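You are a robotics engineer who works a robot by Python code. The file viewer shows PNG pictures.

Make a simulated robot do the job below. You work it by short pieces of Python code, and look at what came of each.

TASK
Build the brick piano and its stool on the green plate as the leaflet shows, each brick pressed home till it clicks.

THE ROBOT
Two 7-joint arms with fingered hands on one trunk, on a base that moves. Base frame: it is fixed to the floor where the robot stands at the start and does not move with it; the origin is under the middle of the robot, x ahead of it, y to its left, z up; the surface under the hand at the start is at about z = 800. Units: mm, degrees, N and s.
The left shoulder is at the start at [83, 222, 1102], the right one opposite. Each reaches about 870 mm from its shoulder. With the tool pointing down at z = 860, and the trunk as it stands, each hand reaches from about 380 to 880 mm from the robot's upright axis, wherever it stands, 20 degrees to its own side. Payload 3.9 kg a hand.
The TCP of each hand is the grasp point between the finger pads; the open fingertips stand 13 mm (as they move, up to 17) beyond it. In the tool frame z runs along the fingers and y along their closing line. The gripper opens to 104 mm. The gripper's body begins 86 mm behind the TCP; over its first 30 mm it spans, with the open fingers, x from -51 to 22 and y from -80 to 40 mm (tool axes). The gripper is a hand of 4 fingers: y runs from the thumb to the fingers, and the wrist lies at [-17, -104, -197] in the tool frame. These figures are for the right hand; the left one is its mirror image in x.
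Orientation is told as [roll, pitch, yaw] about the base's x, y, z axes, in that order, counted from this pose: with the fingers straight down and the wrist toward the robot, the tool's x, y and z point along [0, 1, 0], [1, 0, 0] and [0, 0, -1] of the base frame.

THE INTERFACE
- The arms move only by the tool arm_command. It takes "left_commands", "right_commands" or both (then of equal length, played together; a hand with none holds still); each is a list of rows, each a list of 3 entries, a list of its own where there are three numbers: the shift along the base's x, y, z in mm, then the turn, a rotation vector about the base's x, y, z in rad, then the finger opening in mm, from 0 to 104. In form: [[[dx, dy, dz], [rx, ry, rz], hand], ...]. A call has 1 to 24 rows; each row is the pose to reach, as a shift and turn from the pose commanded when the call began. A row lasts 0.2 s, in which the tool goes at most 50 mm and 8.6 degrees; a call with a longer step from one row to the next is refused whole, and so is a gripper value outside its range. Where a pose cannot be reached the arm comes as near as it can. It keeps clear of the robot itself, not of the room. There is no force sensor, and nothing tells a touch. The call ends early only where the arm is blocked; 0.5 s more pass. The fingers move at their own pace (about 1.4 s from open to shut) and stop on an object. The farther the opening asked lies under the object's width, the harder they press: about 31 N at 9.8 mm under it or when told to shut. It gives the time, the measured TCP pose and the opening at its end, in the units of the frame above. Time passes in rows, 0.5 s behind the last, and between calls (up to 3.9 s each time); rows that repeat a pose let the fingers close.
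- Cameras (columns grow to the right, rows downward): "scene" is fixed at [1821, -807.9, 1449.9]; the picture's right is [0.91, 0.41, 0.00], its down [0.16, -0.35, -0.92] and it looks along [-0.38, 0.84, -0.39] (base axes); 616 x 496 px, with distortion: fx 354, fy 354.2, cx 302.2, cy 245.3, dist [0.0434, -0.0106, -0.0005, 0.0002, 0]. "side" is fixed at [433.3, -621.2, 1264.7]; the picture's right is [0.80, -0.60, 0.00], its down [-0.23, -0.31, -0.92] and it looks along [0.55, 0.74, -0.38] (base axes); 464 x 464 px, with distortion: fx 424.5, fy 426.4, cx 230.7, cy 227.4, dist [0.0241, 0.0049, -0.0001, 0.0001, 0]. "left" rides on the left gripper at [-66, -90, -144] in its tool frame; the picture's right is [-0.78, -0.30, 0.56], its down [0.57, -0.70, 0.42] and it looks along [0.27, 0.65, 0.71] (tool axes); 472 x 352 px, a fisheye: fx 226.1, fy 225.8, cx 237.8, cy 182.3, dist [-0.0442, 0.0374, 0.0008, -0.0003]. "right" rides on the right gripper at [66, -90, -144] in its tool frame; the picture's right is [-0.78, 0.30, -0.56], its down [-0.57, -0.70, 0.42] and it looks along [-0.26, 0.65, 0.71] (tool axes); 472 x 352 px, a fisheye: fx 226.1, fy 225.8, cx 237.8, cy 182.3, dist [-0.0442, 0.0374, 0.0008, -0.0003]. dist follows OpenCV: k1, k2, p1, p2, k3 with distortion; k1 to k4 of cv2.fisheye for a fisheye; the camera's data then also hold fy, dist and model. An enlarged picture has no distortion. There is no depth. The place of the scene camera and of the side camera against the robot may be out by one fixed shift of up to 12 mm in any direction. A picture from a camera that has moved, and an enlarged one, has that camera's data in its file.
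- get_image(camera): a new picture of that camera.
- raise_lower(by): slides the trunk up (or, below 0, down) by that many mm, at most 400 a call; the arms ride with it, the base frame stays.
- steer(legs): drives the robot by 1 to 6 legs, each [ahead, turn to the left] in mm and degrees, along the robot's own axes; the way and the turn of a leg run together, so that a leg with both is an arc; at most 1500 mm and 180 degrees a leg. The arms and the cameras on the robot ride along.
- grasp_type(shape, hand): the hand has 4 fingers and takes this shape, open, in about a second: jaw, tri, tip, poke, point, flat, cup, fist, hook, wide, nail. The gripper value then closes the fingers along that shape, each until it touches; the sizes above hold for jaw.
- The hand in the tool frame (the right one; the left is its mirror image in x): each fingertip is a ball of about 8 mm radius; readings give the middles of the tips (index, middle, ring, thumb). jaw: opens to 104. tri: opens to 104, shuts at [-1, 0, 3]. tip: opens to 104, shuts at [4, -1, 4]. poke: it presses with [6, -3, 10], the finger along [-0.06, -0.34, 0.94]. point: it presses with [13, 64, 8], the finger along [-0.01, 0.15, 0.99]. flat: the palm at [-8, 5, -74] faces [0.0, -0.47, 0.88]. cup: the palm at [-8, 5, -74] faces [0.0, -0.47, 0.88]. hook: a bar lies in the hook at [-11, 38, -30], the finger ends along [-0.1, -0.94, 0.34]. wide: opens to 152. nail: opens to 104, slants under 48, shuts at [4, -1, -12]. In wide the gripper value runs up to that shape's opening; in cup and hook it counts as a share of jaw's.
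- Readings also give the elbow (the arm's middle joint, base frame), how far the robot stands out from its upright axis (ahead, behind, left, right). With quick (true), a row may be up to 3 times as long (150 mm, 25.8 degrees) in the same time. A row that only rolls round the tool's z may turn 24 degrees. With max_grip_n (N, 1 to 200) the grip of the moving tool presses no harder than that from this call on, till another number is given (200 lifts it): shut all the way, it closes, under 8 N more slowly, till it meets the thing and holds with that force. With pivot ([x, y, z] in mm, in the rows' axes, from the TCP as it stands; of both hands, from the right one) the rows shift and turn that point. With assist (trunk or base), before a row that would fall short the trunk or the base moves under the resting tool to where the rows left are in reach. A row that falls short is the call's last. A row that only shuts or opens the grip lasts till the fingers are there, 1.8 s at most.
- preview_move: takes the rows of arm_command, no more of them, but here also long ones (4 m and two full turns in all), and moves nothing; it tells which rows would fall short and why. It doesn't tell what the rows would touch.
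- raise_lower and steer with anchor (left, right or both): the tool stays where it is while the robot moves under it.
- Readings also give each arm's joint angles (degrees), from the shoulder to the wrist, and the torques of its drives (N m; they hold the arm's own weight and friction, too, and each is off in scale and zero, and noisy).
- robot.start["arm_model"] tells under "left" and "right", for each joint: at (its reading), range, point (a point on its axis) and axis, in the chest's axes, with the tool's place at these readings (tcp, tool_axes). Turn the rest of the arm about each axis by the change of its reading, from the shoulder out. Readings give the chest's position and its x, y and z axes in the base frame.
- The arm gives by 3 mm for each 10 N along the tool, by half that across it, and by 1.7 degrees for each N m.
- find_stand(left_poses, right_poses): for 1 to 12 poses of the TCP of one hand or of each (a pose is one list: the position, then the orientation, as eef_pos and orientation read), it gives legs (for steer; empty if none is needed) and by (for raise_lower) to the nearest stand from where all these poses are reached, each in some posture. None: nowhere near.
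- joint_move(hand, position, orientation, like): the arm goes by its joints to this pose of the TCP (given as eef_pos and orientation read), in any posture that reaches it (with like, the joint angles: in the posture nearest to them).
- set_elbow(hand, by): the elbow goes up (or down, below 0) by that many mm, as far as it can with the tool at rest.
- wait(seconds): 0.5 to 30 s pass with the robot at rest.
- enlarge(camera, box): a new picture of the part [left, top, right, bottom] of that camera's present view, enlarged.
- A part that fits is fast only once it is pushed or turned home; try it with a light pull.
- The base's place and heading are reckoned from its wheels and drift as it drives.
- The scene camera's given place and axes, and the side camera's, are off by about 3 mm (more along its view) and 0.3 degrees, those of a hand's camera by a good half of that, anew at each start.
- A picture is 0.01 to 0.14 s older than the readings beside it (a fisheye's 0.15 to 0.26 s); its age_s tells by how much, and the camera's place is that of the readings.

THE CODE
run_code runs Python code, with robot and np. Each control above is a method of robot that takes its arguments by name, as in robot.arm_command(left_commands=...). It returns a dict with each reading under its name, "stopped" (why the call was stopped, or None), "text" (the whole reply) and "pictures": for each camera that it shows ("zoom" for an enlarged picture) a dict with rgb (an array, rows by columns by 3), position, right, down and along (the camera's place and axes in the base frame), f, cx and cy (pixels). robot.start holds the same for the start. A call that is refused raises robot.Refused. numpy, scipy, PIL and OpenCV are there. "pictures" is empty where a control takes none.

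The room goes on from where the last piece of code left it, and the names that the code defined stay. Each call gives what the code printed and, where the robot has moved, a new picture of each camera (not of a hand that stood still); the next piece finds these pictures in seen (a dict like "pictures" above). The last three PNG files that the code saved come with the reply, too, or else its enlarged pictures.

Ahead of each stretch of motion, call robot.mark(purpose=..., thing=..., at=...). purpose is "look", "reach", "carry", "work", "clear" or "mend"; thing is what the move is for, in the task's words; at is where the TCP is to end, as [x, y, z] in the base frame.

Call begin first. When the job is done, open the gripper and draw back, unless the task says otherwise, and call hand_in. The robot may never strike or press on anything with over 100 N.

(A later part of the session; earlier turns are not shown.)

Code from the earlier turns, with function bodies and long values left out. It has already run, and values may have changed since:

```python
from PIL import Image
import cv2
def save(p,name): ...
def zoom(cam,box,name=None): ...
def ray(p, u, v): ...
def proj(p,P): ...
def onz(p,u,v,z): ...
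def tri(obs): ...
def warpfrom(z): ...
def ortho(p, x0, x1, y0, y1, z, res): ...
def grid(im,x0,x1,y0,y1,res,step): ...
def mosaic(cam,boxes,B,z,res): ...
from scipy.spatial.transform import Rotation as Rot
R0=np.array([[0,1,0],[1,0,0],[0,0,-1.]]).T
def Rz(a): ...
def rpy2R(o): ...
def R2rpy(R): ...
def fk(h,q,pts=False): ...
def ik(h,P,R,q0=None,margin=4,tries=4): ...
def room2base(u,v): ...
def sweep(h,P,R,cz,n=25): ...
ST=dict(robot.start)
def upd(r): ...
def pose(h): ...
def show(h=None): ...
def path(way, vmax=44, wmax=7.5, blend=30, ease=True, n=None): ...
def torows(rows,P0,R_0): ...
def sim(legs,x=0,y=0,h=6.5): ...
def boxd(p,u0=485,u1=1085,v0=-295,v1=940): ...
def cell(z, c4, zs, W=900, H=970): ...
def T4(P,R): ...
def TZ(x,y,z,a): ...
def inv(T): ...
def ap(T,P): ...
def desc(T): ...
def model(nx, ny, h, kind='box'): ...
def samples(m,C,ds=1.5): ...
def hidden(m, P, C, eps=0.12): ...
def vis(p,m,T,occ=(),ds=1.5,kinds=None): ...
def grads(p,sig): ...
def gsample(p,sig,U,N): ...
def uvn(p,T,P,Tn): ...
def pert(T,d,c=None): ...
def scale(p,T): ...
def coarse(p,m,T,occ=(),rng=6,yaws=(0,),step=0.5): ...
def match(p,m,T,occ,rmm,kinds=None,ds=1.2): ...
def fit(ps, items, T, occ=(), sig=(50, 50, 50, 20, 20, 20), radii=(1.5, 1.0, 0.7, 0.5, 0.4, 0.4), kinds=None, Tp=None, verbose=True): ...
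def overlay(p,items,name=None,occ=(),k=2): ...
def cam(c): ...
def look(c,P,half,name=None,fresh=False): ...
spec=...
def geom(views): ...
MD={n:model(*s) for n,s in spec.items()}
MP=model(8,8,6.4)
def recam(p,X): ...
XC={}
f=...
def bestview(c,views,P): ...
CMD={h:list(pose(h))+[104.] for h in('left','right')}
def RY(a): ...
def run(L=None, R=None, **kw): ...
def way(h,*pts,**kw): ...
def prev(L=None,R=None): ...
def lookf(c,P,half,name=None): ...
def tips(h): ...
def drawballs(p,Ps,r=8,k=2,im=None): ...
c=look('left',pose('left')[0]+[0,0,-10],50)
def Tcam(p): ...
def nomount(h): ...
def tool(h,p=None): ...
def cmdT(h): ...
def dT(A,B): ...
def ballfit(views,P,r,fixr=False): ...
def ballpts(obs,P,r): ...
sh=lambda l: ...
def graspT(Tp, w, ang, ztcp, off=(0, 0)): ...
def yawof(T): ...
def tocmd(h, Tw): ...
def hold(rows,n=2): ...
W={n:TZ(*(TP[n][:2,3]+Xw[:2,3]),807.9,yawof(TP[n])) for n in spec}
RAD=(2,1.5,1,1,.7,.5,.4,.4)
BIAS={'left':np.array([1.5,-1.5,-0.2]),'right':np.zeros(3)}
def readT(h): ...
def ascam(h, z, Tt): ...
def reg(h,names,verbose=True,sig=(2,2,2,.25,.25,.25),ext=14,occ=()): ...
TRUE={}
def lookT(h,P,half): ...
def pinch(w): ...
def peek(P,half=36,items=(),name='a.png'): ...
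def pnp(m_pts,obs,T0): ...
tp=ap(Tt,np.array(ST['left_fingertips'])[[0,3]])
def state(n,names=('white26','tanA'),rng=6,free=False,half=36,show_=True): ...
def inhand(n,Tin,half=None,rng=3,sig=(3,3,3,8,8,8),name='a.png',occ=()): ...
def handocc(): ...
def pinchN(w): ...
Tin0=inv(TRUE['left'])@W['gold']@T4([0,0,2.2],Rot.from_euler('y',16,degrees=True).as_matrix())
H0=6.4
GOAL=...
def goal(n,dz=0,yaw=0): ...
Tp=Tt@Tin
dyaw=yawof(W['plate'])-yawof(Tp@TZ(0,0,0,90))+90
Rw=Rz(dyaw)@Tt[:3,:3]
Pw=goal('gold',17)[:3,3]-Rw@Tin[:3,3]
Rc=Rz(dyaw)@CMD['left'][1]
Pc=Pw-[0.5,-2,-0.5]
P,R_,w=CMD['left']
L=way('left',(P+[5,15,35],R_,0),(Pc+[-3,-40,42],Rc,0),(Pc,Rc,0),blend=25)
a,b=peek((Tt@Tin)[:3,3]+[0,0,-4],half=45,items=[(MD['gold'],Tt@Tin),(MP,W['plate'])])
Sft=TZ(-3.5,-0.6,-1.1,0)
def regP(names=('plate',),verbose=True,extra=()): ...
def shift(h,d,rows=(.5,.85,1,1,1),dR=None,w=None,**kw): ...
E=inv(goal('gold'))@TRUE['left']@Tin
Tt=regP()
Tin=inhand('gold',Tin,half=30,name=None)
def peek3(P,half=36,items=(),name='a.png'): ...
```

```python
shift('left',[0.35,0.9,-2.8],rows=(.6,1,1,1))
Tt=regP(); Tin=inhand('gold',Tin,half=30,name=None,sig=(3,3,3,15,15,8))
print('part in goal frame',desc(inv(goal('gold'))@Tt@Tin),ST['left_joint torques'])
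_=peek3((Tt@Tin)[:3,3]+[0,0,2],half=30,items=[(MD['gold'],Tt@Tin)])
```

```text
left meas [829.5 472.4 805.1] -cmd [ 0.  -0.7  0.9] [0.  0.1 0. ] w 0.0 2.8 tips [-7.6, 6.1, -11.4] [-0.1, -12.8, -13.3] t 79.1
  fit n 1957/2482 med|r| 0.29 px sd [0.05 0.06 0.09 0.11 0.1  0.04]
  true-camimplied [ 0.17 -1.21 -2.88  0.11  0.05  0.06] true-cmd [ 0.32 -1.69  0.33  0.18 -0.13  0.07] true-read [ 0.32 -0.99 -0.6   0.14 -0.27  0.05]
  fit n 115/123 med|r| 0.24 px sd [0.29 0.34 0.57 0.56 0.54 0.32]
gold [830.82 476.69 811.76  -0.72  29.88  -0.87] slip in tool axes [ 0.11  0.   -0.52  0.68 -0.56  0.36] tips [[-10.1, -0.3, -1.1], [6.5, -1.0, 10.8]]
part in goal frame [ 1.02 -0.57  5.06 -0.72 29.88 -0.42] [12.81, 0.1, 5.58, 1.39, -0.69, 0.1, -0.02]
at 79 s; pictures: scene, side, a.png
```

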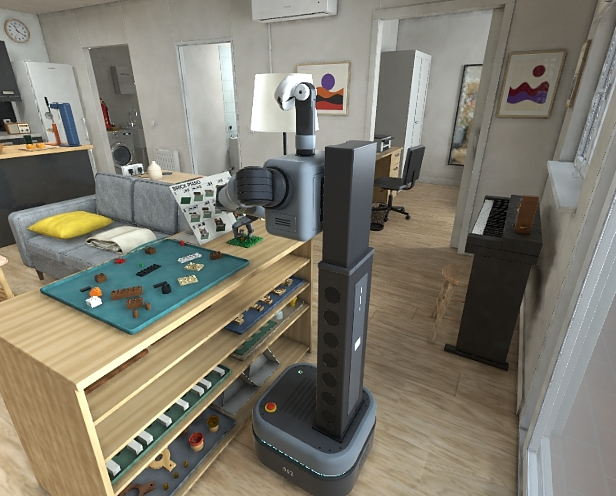

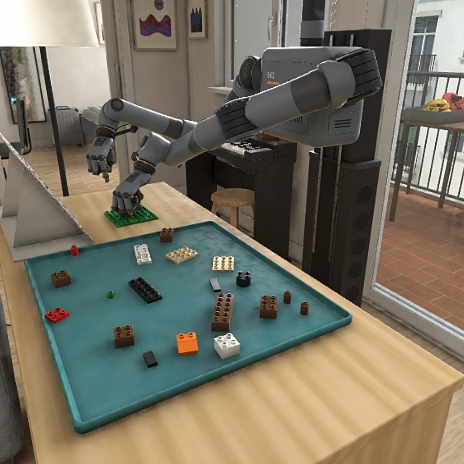

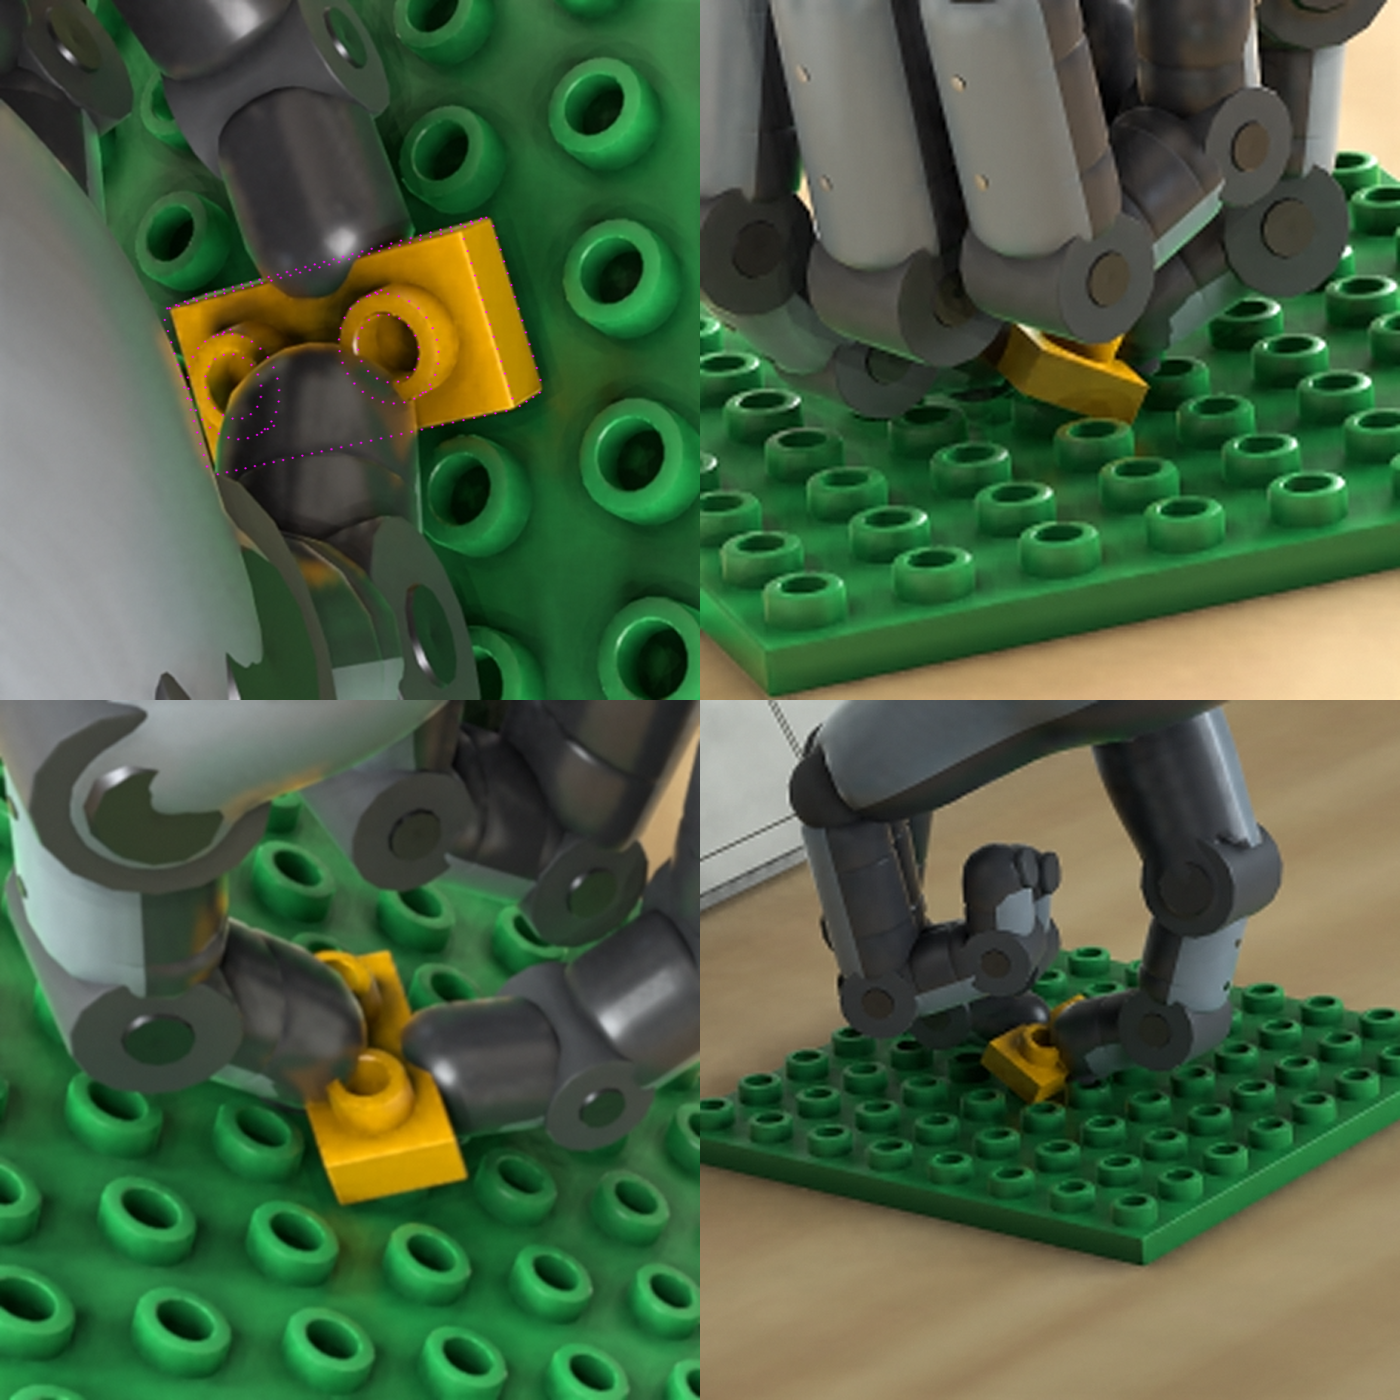

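```python
P,R_,w=CMD['left']
run([(P,R_,w) for w in(6,9,12,15,18,22,22,22)])
Tt=regP()
def onplate(n,T0=None,name='a.png',half=None,rng=4,occ=(),use=('left','right'),sig=(4,4,3,5,5,6),yaws=(-4,0,4)):
    T0=goal(n,2) if T0 is None else T0; half=half or max(MD[n]['nx'],MD[n]['ny'])*8+14; c=ap(T0,[0,0,MD[n]['h']*.6])
    oc=list(occ)+[(handocc(),TRUE['left'])]; zs=[lookT(h,c,half) for h in use]
    T=coarse(zs[0],MD[n],T0,occ=oc,rng=rng,yaws=yaws if spec[n][:2]!=(1,1) else (0,)) if rng else T0
    T=fit(zs,MD[n],T,occ=oc,sig=sig,radii=RAD,Tp=T0); print(n,'in goal frame',desc(inv(goal(n))@T)); onplate.z=zs
    return T
def regR(names=('plate',),extra=()):
    return reg('right',list(names),sig=(5,5,5,.4,.4,.6),occ=[(handocc(),TRUE['left'])]+list(extra),ext=25)
cam('right'); regR()
T=onplate('gold')
_=peek3(T[:3,3]+[0,0,2],half=30,items=[(MD['gold'],T)])
```

```text
left meas [829.9 472.8 804.7] -cmd [ 0.4 -0.3  0.5] [0.  0.1 0. ] w 22 20.6 tips [-8.9, 15.0, -13.1] [-0.5, -18.2, -14.3] t 82.0
  fit n 1922/2443 med|r| 0.27 px sd [0.05 0.06 0.09 0.11 0.1  0.04]
  true-camimplied [-1.48 -3.25 -1.92  0.17 -0.07 -0.75] true-cmd [-0.79 -3.84 -0.12  0.11 -0.01 -0.76] true-read [-1.2  -3.54 -0.65  0.07 -0.14 -0.78]
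  fit n 2230/2715 med|r| 0.54 px sd [0.07 0.18 0.16 0.09 0.08 0.06]
  true-camimplied [ 0.31 -2.96  2.73  0.23  0.34 -0.94] true-cmd [-0.06 -4.23  3.76  0.05  0.5  -0.7 ] true-read [ 1.24 -3.33  2.36  0.33  0.34 -0.91]
  fit n 301/309 med|r| 0.60 px sd [0.09 0.13 0.14 0.27 0.41 0.22]
gold in goal frame [ 0.36  0.12  2.81 -0.04 19.05  1.18]
at 82 s; pictures: scene, left, side, a.png
```

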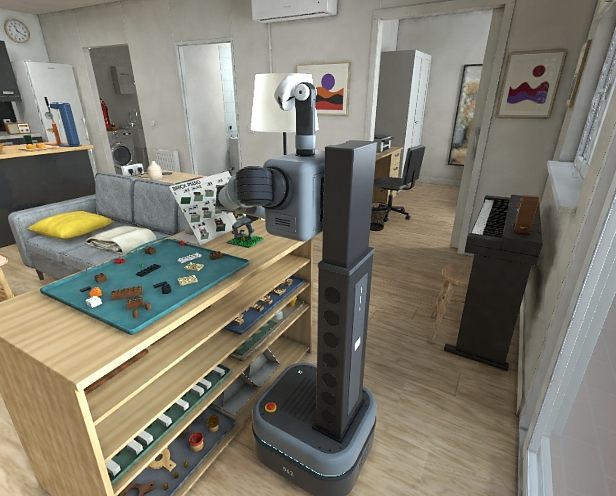

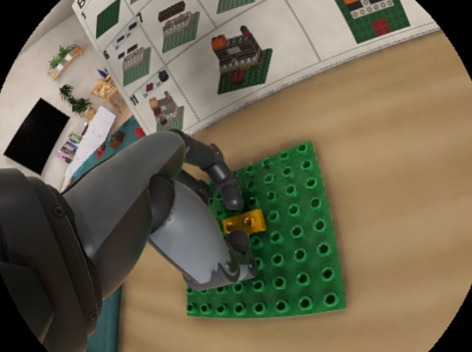

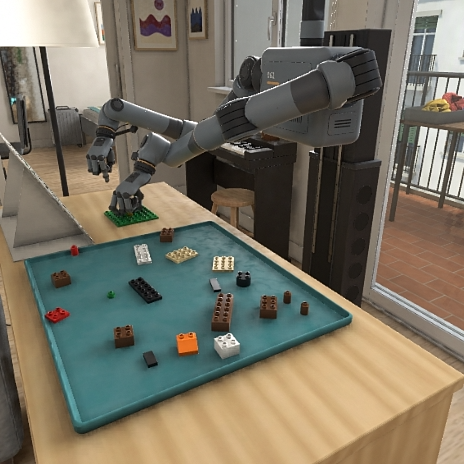

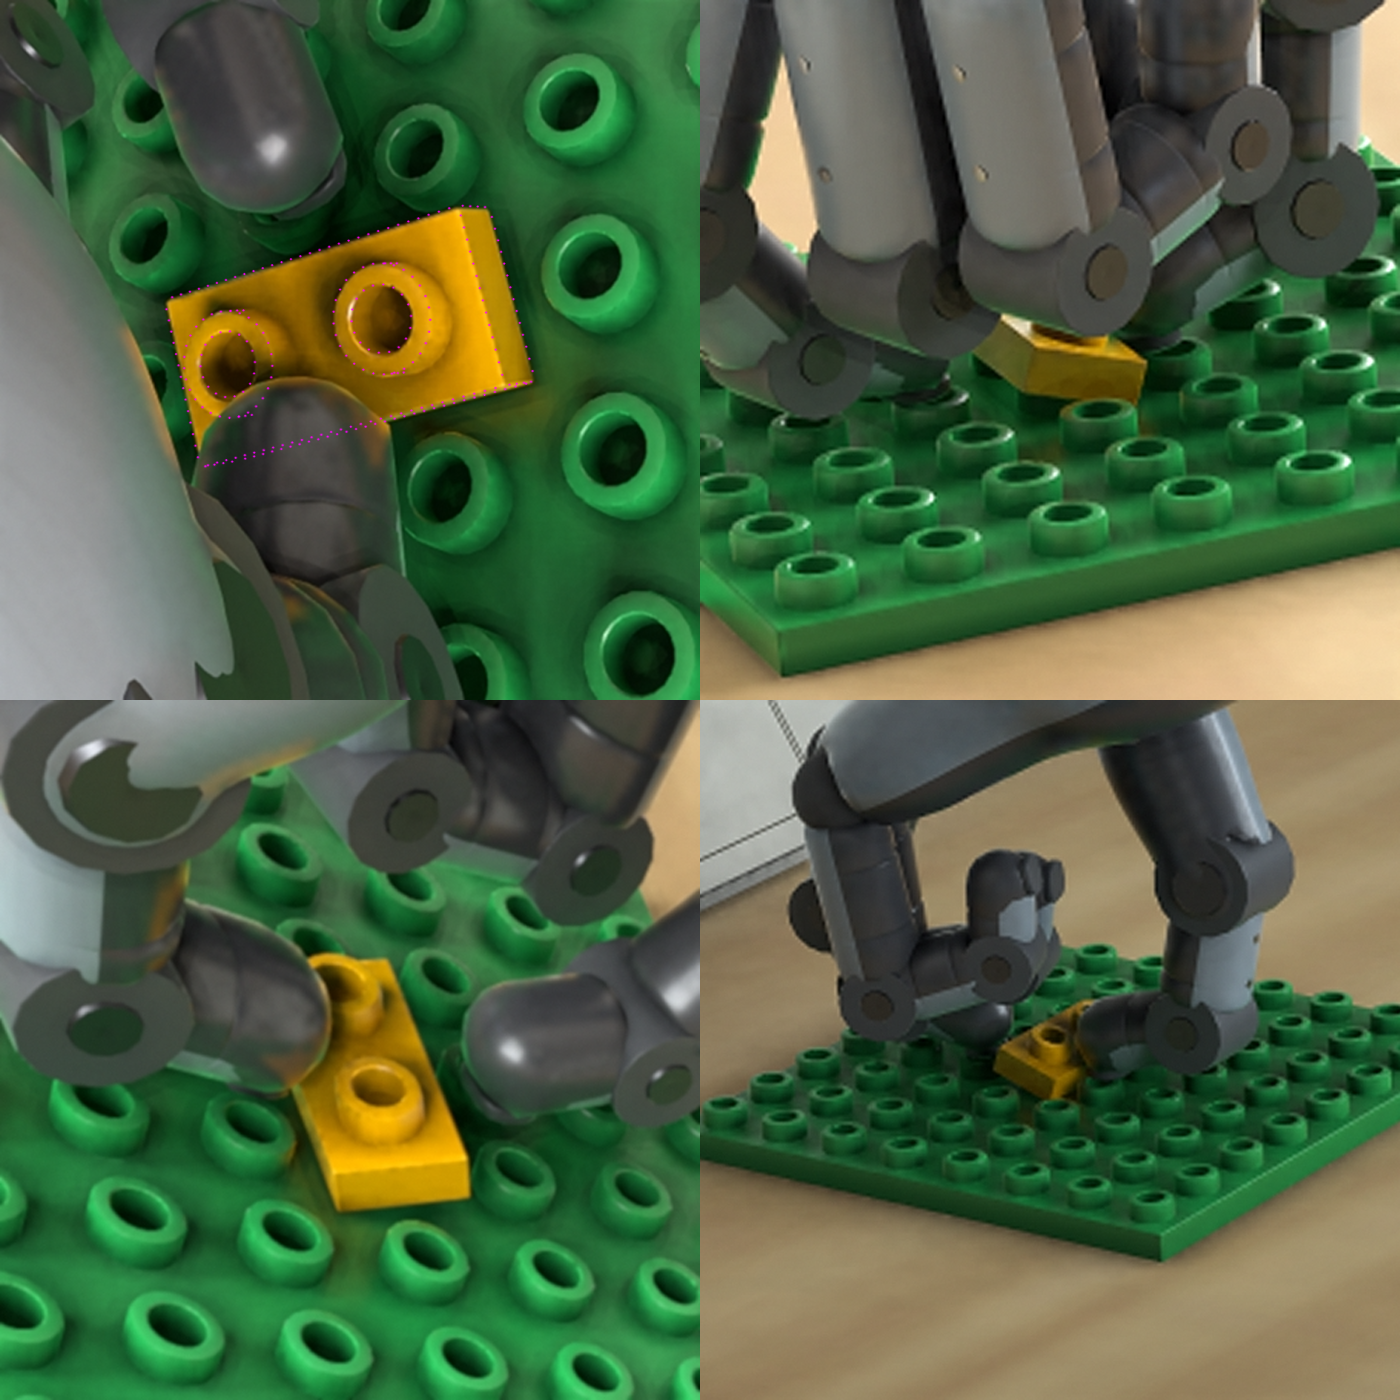

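```python
# keep the world frame tied to the arm: move the model of the plate to where it now lies
def replate(dtrue):
    # dtrue: expected (true - reading); shifts plate (and all on it) so that this holds
    Pm,Rm=pose('left'); Tt=TRUE['left']; a=np.degrees(Rot.from_matrix(Rm@Tt[:3,:3].T).as_rotvec()[2])
    X=TZ(*(Pm+dtrue)[:2],0,a)@TZ(*-Tt[:2,3],0,0)
    for n in ['plate']+PLACED: W[n]=X@W[n]
    for h in TRUE: TRUE[h]=X@TRUE[h]
    print('plate',desc(W['plate']))
PLACED=['gold']; W['gold']=T
replate(np.array([0.5,-1.0,0]))
robot.mark(purpose='clear',thing='yellow 1x2 plate',at=[815,300,880])
P,R_,w=CMD['left']
Tw=graspT(W['b26'],30,yawof(W['b26'])+180,850); print(Tw[:3,3],R2rpy(Tw[:3,:3]))
L=[(P+[.3,0,4],R_,24),(P+[.5,0,14],R_,26)]+path([(P+[.5,0,14],R_,26),(P+[0,-10,62],R_,40),(np.array([815,150,885.]),RY(172),104)],blend=25)
run(L)
upd(robot.grasp_type(shape='point',hand='right')); upd(robot.grasp_type(shape='tip',hand='left')); show(); print(ST['right_fingertips'],ST['left_fingertips'])
CMD['left'][2]=104
cam('right'); TRUE['left']=readT('left'); regR()
T=onplate('gold',W['gold'],use=('right',),rng=2); overlay(onplate.z[0],[(MD['gold'],T)],'a.png');
```

```text
plate [839.39 479.86 800.3    0.     0.     0.33]
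[ 789.48135902 -141.93623173  850.        ] [  0.           0.         153.71989488]
left meas [814.4 150.  885.2] -cmd [-0.6  0.   0.2] [-0.1  0.   0.1] w 104.0 96.8 tips [-11.4, 58.0, 2.9] [-0.4, -60.1, 0.6] t 84.9
left [814.4, 150.1, 885.4] [0.1, 0.1, 172.1] w 97.2 q [79.0, 66.3, -104.2, 126.2, 30.0, -57.2, 98.1] elb [1028.6, -179.9, 1226.1]
right [833.4, 699.0, 866.2] [0.1, -0.3, -137.8] w 96.3 q [11.4, 39.3, 15.6, 91.3, 65.8, -87.8, -48.7] elb [1215.3, 644.3, 989.2]
t 88.0 base [1345.4, 226.7, 176.8] chest [1348.2, 227.1, 1195.4] out [597.0, 242.0, 499.0, 579.0]
[[12.8, 63.2, -0.6], [-11.2, -6.7, -56.2], [-30.2, -9.7, -61.9], [18.3, 29.7, -25.5]] [[-11.4, 58.0, 2.9], [10.8, -5.2, -45.6], [30.1, -7.2, -53.9], [-0.4, -60.1, 0.6]]
  fit n 3012/3342 med|r| 0.58 px sd [0.07 0.18 0.15 0.07 0.07 0.05]
  true-camimplied [-0.7  -0.09  2.31  0.07  0.39 -0.18] true-cmd [-1.52 -1.49  3.1  -0.1   0.52  0.07] true-read [ 0.08 -0.49  1.9   0.17  0.36 -0.13]
  fit n 198/202 med|r| 0.29 px sd [0.41 0.91 0.74 0.33 0.46 0.27]
gold in goal frame [ 0.97  1.93  4.29  0.14 19.97  1.06]
at 90 s; pictures: scene, right, left, side, a.png
```

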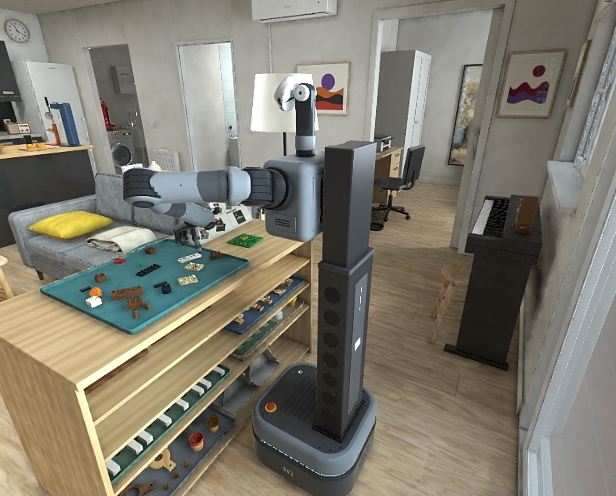

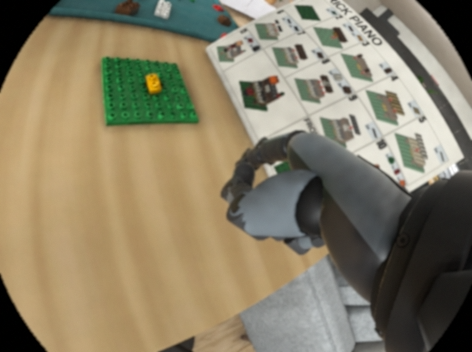

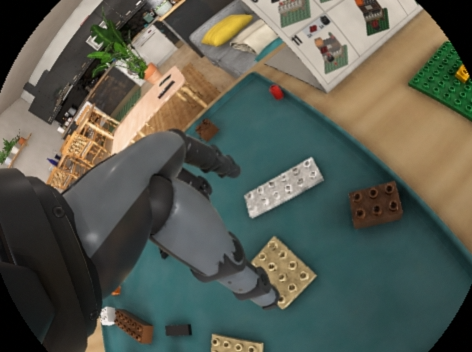

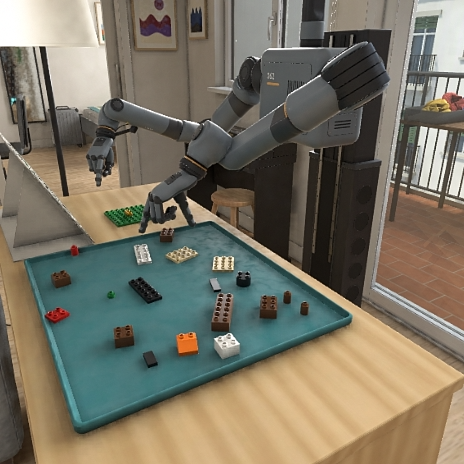

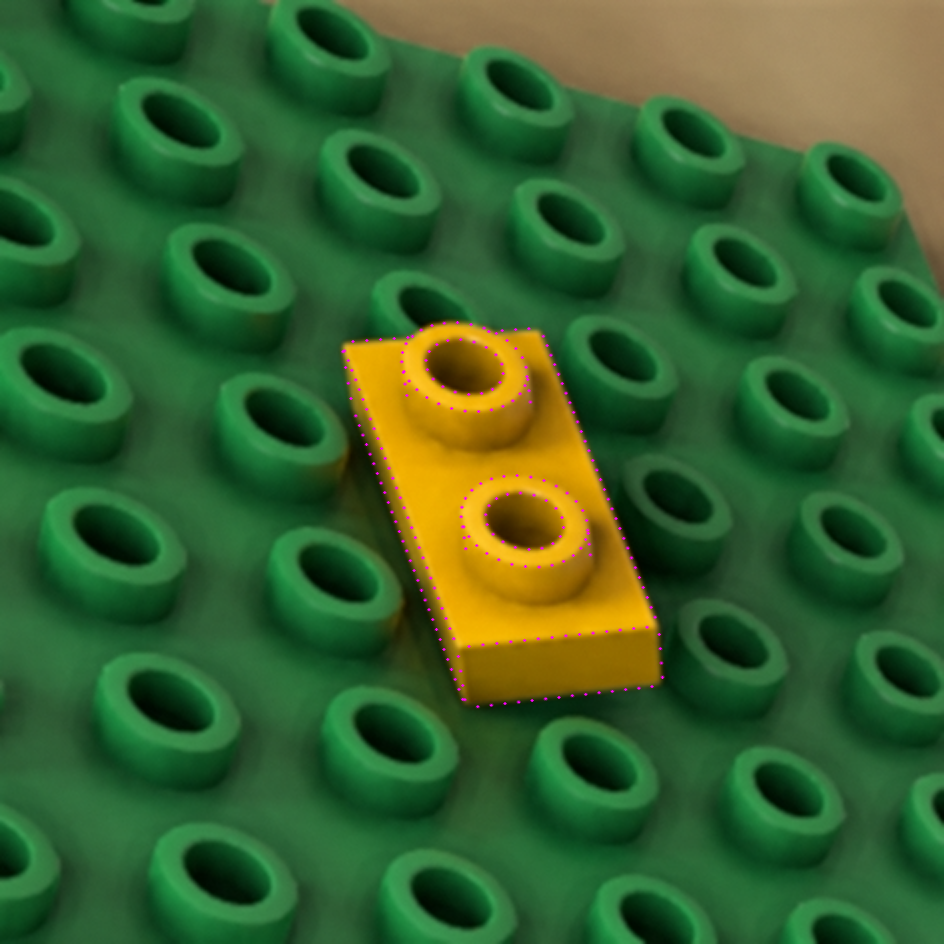

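```python
robot.mark(purpose='work',thing='yellow 1x2 plate',at=[890,500,825])
BIAS['right']=np.array([0.1,-0.5,1.9])
TIPR=np.array([12.8,63.2,-0.6])
def RP(yaw,tilt=8): return Rz(yaw)@Rot.from_euler('y',tilt,degrees=True).as_matrix()@R0
print(RP(205)@np.array([-.01,.15,.99]))
def presspose(P,yaw=205):
    R=RP(yaw); return np.array(P)-R@TIPR,R
Pt=ap(goal('gold'),[0,0,10.4+7.3+14]); Pr,Rr=presspose(Pt); Pr=Pr-[-1.5,-1.5,3.0]
R=way('right',(Pr+[0,40,35],Rr,104),(Pr,Rr,104),blend=25)
Tw=graspT(W['b26'],30,yawof(W['b26'])+180,848)
L=way('left',(Tw[:3,3]+[0,60,30]-[.8,-2,0],Tw[:3,:3],46),(Tw[:3,3]-[.8,-2,0],Tw[:3,:3],46),blend=25)
prev(L,R); run(hold(L,2),hold(R,2)); print(ST['right_fingertips'],ST['right_joint torques'])
TRUE['left']=readT('left'); regR()
tp=ap(TRUE['right'],ST['right_fingertips'][0]); print('tip in goal frame',ap(inv(goal('gold')),tp))
def regF(c,names=('plate',),half=95,occ=()):
    z=lookf(c,W['plate'][:3,3]+[0,0,25],half); C=W['plate']; it=[(MD[n],inv(C)@W[n]) for n in names]
    T=coarse(z,MP,C,rng=6,step=.7,occ=occ); T=fit(z,it,T,sig=(8,8,.3,.05,.05,.3),radii=(2,1.5,1.2,1,1),Tp=C,occ=occ); X=T@inv(C); XC[c]=XC[c]@X; print(c,dT(T,C))
regF('side'); regF('scene')
a=lookT('right',tp-[0,0,10],34); b=lookf('side',tp-[0,0,10],36); c=lookf('scene',tp-[0,0,10],36)
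f=lambda im:cv2.resize(im,(640,640),interpolation=cv2.INTER_AREA)
Image.fromarray(np.hstack([f(drawballs(a,[tp],im=overlay(a,[(MP,W['plate'])]))),f(drawballs(b,[tp],im=overlay(b,[(MP,W['plate'])]))),f(drawballs(c,[tp],im=overlay(c,[(MP,W['plate'])]))[:,116:1116])])).save('a.png')
```

```text
[-0.013977    0.0045162  -1.00124135]
Traceback (most recent call last):
  File "code64", line 13, in <module>
    prev(L,R); run(hold(L,2),hold(R,2)); print(ST['right_fingertips'],ST['right_joint torques'])
    ~~~~^^^^^
  File "code31", line 24, in prev
    print(robot.preview_move(**a)['text'])
          ~~~~~~~~~~~~~~~~~~^^^^^
Refused: give rows for one hand, or as many for the one as for the other
at 90 s; pictures: none, as the robot has not moved
```

```python
def prev(L=None,R=None):
    n=max(len(L or []),len(R or []))
    a={h+'_commands':torows((x+[x[-1]]*n)[:n][:24],CMD[h][0],CMD[h][1]) for h,x in(('left',L),('right',R)) if x}
    t=robot.preview_move(**a)['text']; ok=t.startswith('every row'); print(t.split('\n')[0] if ok else t); return ok
assert prev(L,R); run(hold(L,2),hold(R,2)); print(ST['right_fingertips'],ST['right_joint torques'])
def regR(names=('plate',),extra=()):
    return reg('right',list(names),sig=(5,5,5,.4,.4,.6),occ=[(handocc(),TRUE['left'])]+list(extra),ext=25)
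TRUE['left']=readT('left'); regR()
tp=ap(TRUE['right'],ST['right_fingertips'][0]); print('tip in goal frame',ap(inv(goal('gold')),tp))
def regF(c,names=('plate',),half=95,occ=()):
    z=lookf(c,W['plate'][:3,3]+[0,0,25],half); C=W['plate']; it=[(MD[n],inv(C)@W[n]) for n in names]
    T=coarse(z,MP,C,rng=6,step=.7,occ=occ); T=fit(z,it,T,sig=(8,8,.3,.05,.05,.3),radii=(2,1.5,1.2,1,1),Tp=C,occ=occ); X=T@inv(C); XC[c]=XC[c]@X; print(c,dT(T,C))
regF('side'); regF('scene')
def tipview(tp,half=34,items=None,name='a.png',dz=10):
    items=items or [(MP,W['plate'])]
    a=lookT('right',tp-[0,0,dz],half); b=lookf('side',tp-[0,0,dz],half+2); c=lookf('scene',tp-[0,0,dz],half+2)
    f=lambda im:cv2.resize(im,(640,640),interpolation=cv2.INTER_AREA)
    Image.fromarray(np.hstack([f(drawballs(a,[tp],im=overlay(a,items))),f(drawballs(b,[tp],im=overlay(b,items))),f(drawballs(c,[tp],im=overlay(c,items))[:,116:1116])])).save(name); return a,b,c
_=tipview(tp)
```

```text
every row is in reach
left meas [ 788. -142.  847.] -cmd [-0.7 -2.1 -1. ] [-0.2  0.1 -0.1] w 46.0 46.3 tips [-10.1, 30.1, 4.2] [-0.1, -32.2, 2.8] t 94.8
right meas [884.1 520.  844.6] -cmd [-0.2  0.6  1. ] [-0.1 -0.   0.2] w 104.0 96.3 tips [12.8, 63.2, -0.6] [18.3, 29.7, -25.5] t 94.8
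[[12.8, 63.2, -0.6], [-11.2, -6.7, -56.2], [-30.2, -9.7, -61.9], [18.3, 29.7, -25.5]] [7.06, 5.78, 6.18, 8.69, -0.46, 0.56, -0.02]
  fit n 2260/3235 med|r| 0.43 px sd [0.09 0.04 0.13 0.11 0.09 0.04]
  true-camimplied [-0.92 -0.19  1.71  0.11  0.15 -0.09] true-cmd [-1.74  0.5   2.18  0.09  0.28  0.08] true-read [-1.57 -0.1   1.19  0.18  0.32 -0.11]
tip in goal frame [-0.21567397  1.94346074 31.07826295]
  fit n 3104/3300 med|r| 0.47 px sd [0.2  0.59 0.23 0.03 0.03 0.05]
side [-2.76 -0.83  0.78  0.11 -0.03  0.02]
  fit n 3029/3267 med|r| 0.64 px sd [0.4  0.52 0.26 0.03 0.03 0.05]
scene [ 2.19  0.03  0.43  0.09 -0.06 -0.06]
at 95 s; pictures: scene, right, left, side, a.png
```

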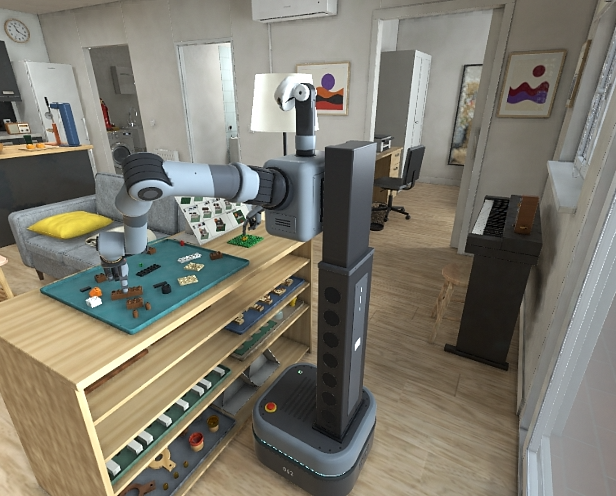

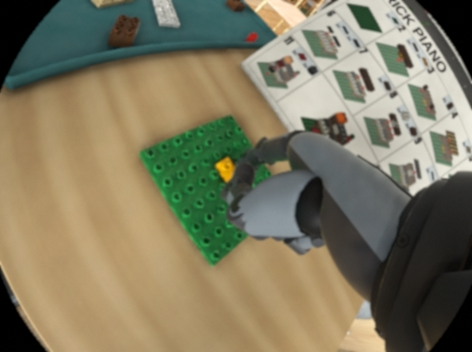

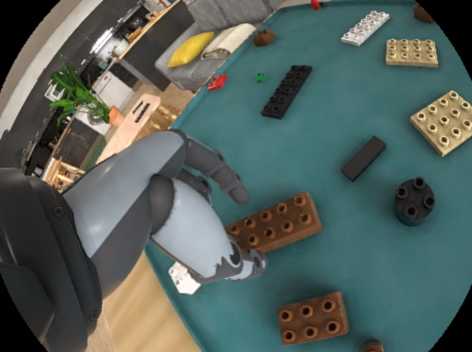

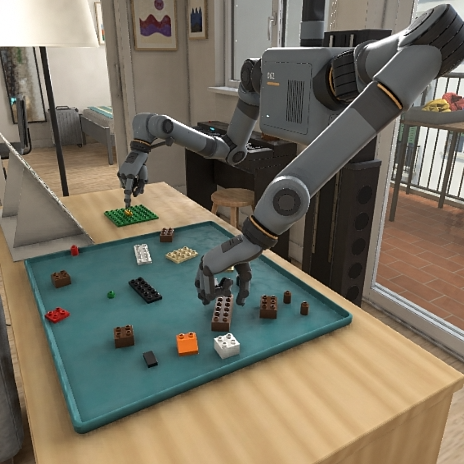

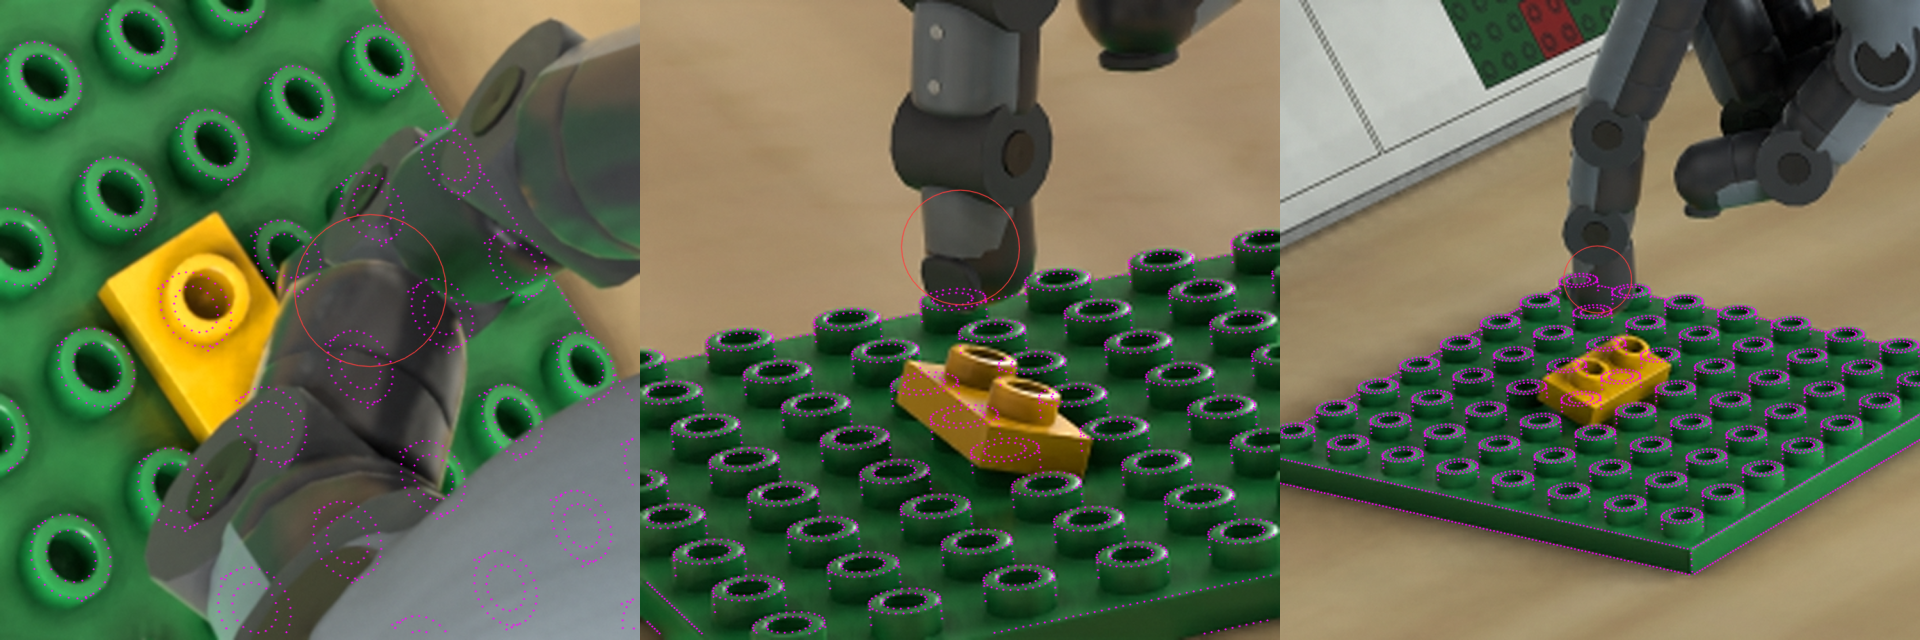

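```python
TIPR=TIPR+TRUE['right'][:3,:3].T@np.array([2.3,-1.3,0]); print(TIPR)
def rtip(n): return ap(inv(goal(n)),ap(TRUE['right'],TIPR))
d=W['plate'][:3,:3]@(np.array([0,0,13.0])-rtip('gold')); print(d)
P,R_,w=CMD['right']
run(R=[(P+d*[1,1,f],R_,w) for f in(.3,.55,.72,.87,1,1,1)])
regR(); print('tip',rtip('gold'),ST['right_fingertips'][0],ST['right_joint torques'])
_=tipview(ap(TRUE['right'],TIPR),items=[(MD['gold'],goal('gold'))],half=28)
```

```text
[14.95228024 61.68091315 -0.39983779]
[ -2.07309929  -0.64218201 -18.07826295]
right meas [882.5 519.2 831.8] -cmd [0.3 0.4 6.3] [-0.6  1.2  0.1] w 104.0 0.1 tips [12.8, 63.2, -0.6] [18.3, 29.7, -25.5] t 96.4
  fit n 2160/3219 med|r| 0.47 px sd [0.09 0.04 0.13 0.11 0.09 0.05]
  true-camimplied [-0.62  0.77  1.53  0.02  0.14 -0.12] true-cmd [-1.93  0.21  6.34 -0.42  1.25 -0.11] true-read [-2.23 -0.23  0.06  0.13  0.08 -0.21]
tip [-0.44417418 -0.20017639 18.33826899] [12.8, 63.2, -0.6] [4.2, 3.09, 2.48, 5.75, 0.0, -0.12, -0.15]
at 97 s; pictures: scene, right, side, a.png
```

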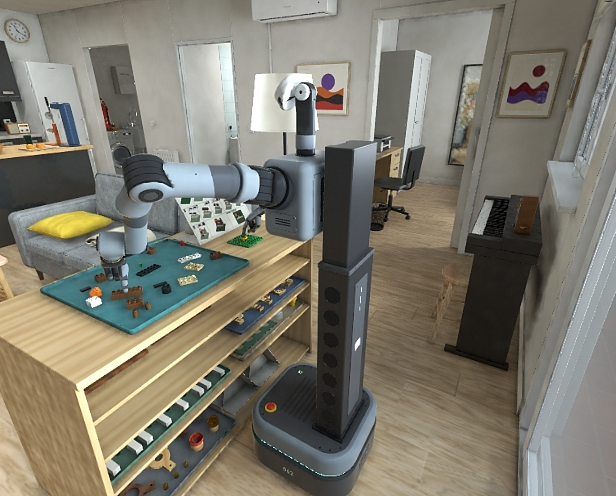

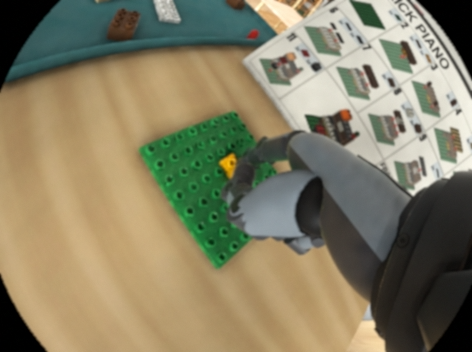

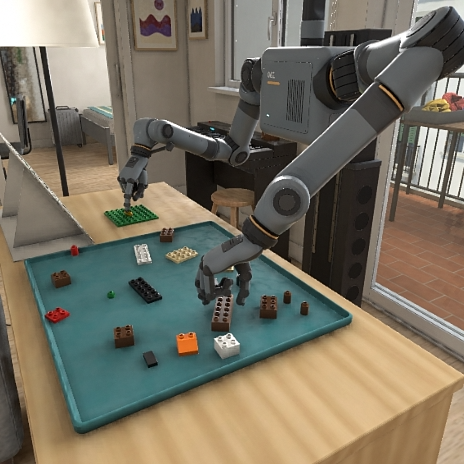

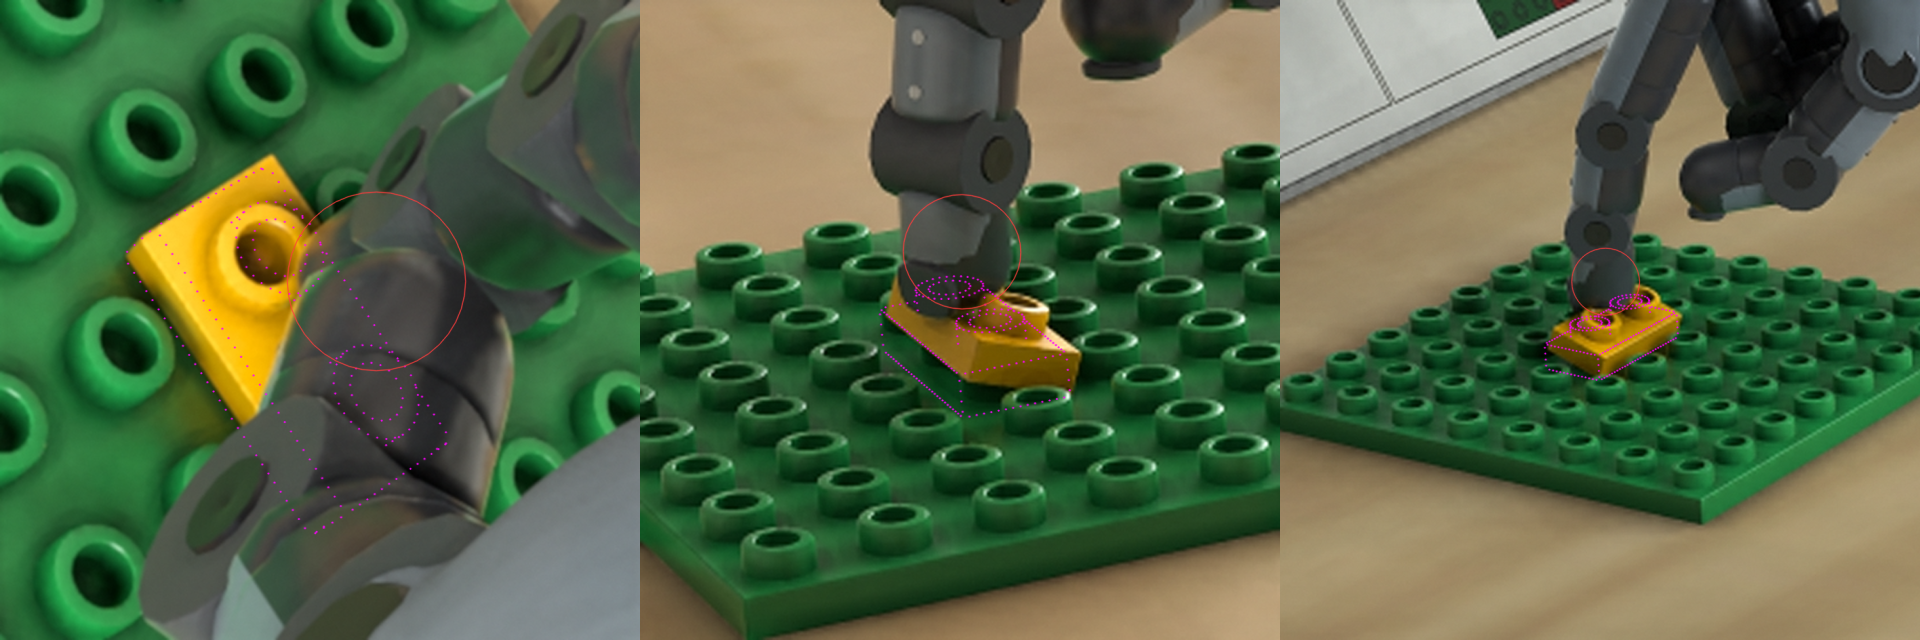

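```python
def force(h,tau0,at=None):
    q=ST[h+'_joint angles']; p,r,J=fk(h,q,True); p=p+(r@at if at is not None else 0)
    M=np.array([np.cross(a,p-c)/1000 for c,a in J]); sg=1
    F=np.linalg.lstsq(M[:5],-(np.array(ST[h+'_joint torques'])-tau0)[:5],rcond=None)[0]; return (Rz(176.8)@F).round(1)
TAU0=np.array([7.06,5.78,6.18,8.69,-0.46,0.56,-0.02]); print('force on finger',force('right',TAU0,TIPR))
shift('right',[-3.2,0,0],rows=(.35,.7,1,1,1))
regR(); print('tip',rtip('gold'),ST['right_fingertips'][0],force('right',TAU0,TIPR))
_=tipview(ap(TRUE['right'],TIPR),items=[(MD['gold'],goal('gold'))],half=28)
```

```text
force on finger [ 3.9  5.3 10.7]
right meas [879.5 518.3 831.1] -cmd [ 0.5 -0.5  5.6] [-0.7  1.1  0.3] w 104.0 0.1 tips [13.2, 62.2, -0.5] [18.3, 29.7, -25.5] t 97.6
  fit n 2178/3229 med|r| 0.47 px sd [0.09 0.04 0.13 0.11 0.09 0.05]
  true-camimplied [-0.34 -1.24  1.14 -0.02  0.13 -0.16] true-cmd [-0.98 -0.55  6.47 -0.51  1.27  0.18] true-read [-1.48 -0.09  0.89  0.22  0.18 -0.1 ]
tip [-2.49991185 -1.19750385 18.53958035] [13.2, 62.2, -0.5] [3.7 2.2 8.8]
at 98 s; pictures: scene, side, a.png
```

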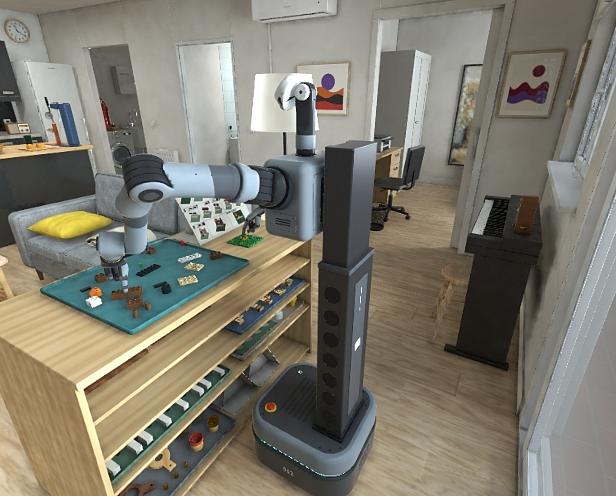

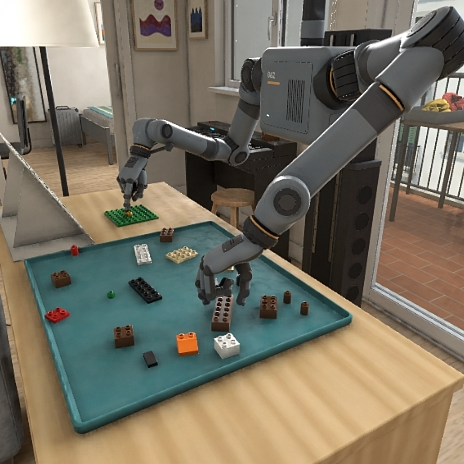

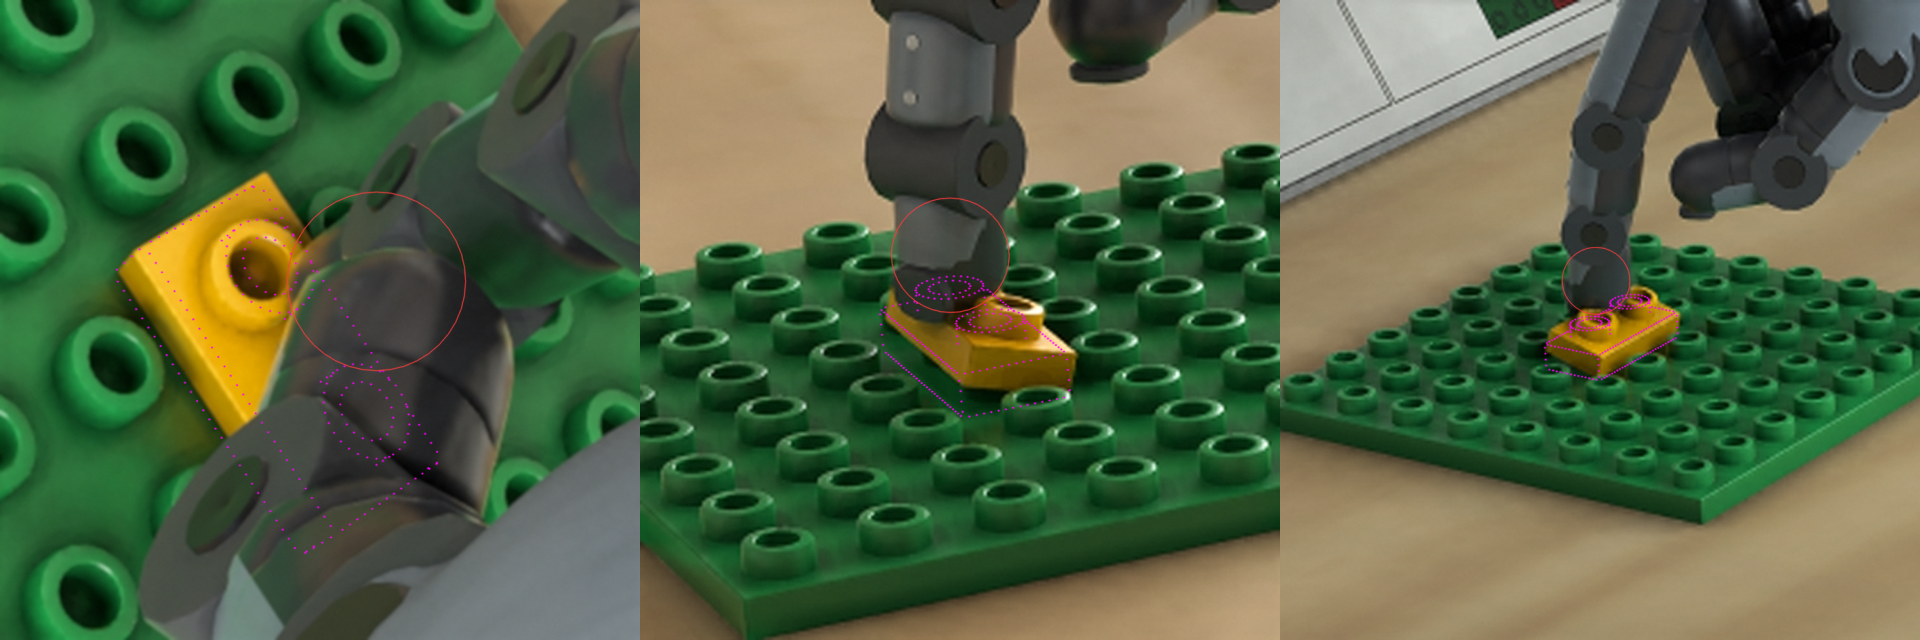

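```python
def rocc():
    Tt=TRUE['right']; t=np.array(ST['right_fingertips'],float); i=t[0]+(TIPR-np.array([12.8,63.2,-0.6])); th=t[3]
    return (dict(caps=[(i,i+[0,-5,-40],9.5),(th+[1,0,0],th+[3,-22,-3],10.5),(th+[3,-22,-3],th+[-3,-45,-25],13)]),Tt)
def multi(n,T0,use=('right','side','scene'),occ=(),sig=(3,3,3,8,8,5),rng=0,name='a.png',half=None,radii=RAD,show_goal=False):
    half=half or max(MD[n]['nx'],MD[n]['ny'])*8+14; c=ap(T0,[0,0,MD[n]['h']*.6])
    zs=[lookT(h,c,half) if h in('left','right') else lookf(h,c,half) for h in use]
    oc=list(occ)+[(handocc(),TRUE['left']),rocc()]
    T=coarse(zs[0],MD[n],T0,occ=oc,rng=rng,yaws=(-3,0,3) if spec[n][:2]!=(1,1) else (0,)) if rng else T0
    T=fit(zs,MD[n],T,occ=oc,sig=sig,radii=radii,Tp=T0); print(n,'in goal frame',desc(inv(goal(n))@T))
    if name:
        ims=[overlay(z,[(MD[n],goal(n) if show_goal else T)],occ=oc) for z in zs]; ims=[cv2.resize(im[:,(im.shape[1]-im.shape[0])//2:][:,:im.shape[0]],(640,640),interpolation=cv2.INTER_AREA) for im in ims]
        Image.fromarray(np.hstack(ims)).save(name)
    multi.z=zs; return T
T=multi('gold',goal('gold')@T4([0,0,2.4],Rot.from_euler('y',14,degrees=True).as_matrix()),half=24)
```

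```text
fit n 306/324 med|r| 0.44 px sd [0.09 0.06 0.06 0.32 0.47 0.32]
gold in goal frame [-0.09  0.01  2.52  0.75 17.12  0.17]
at 98 s; pictures: a.png
```

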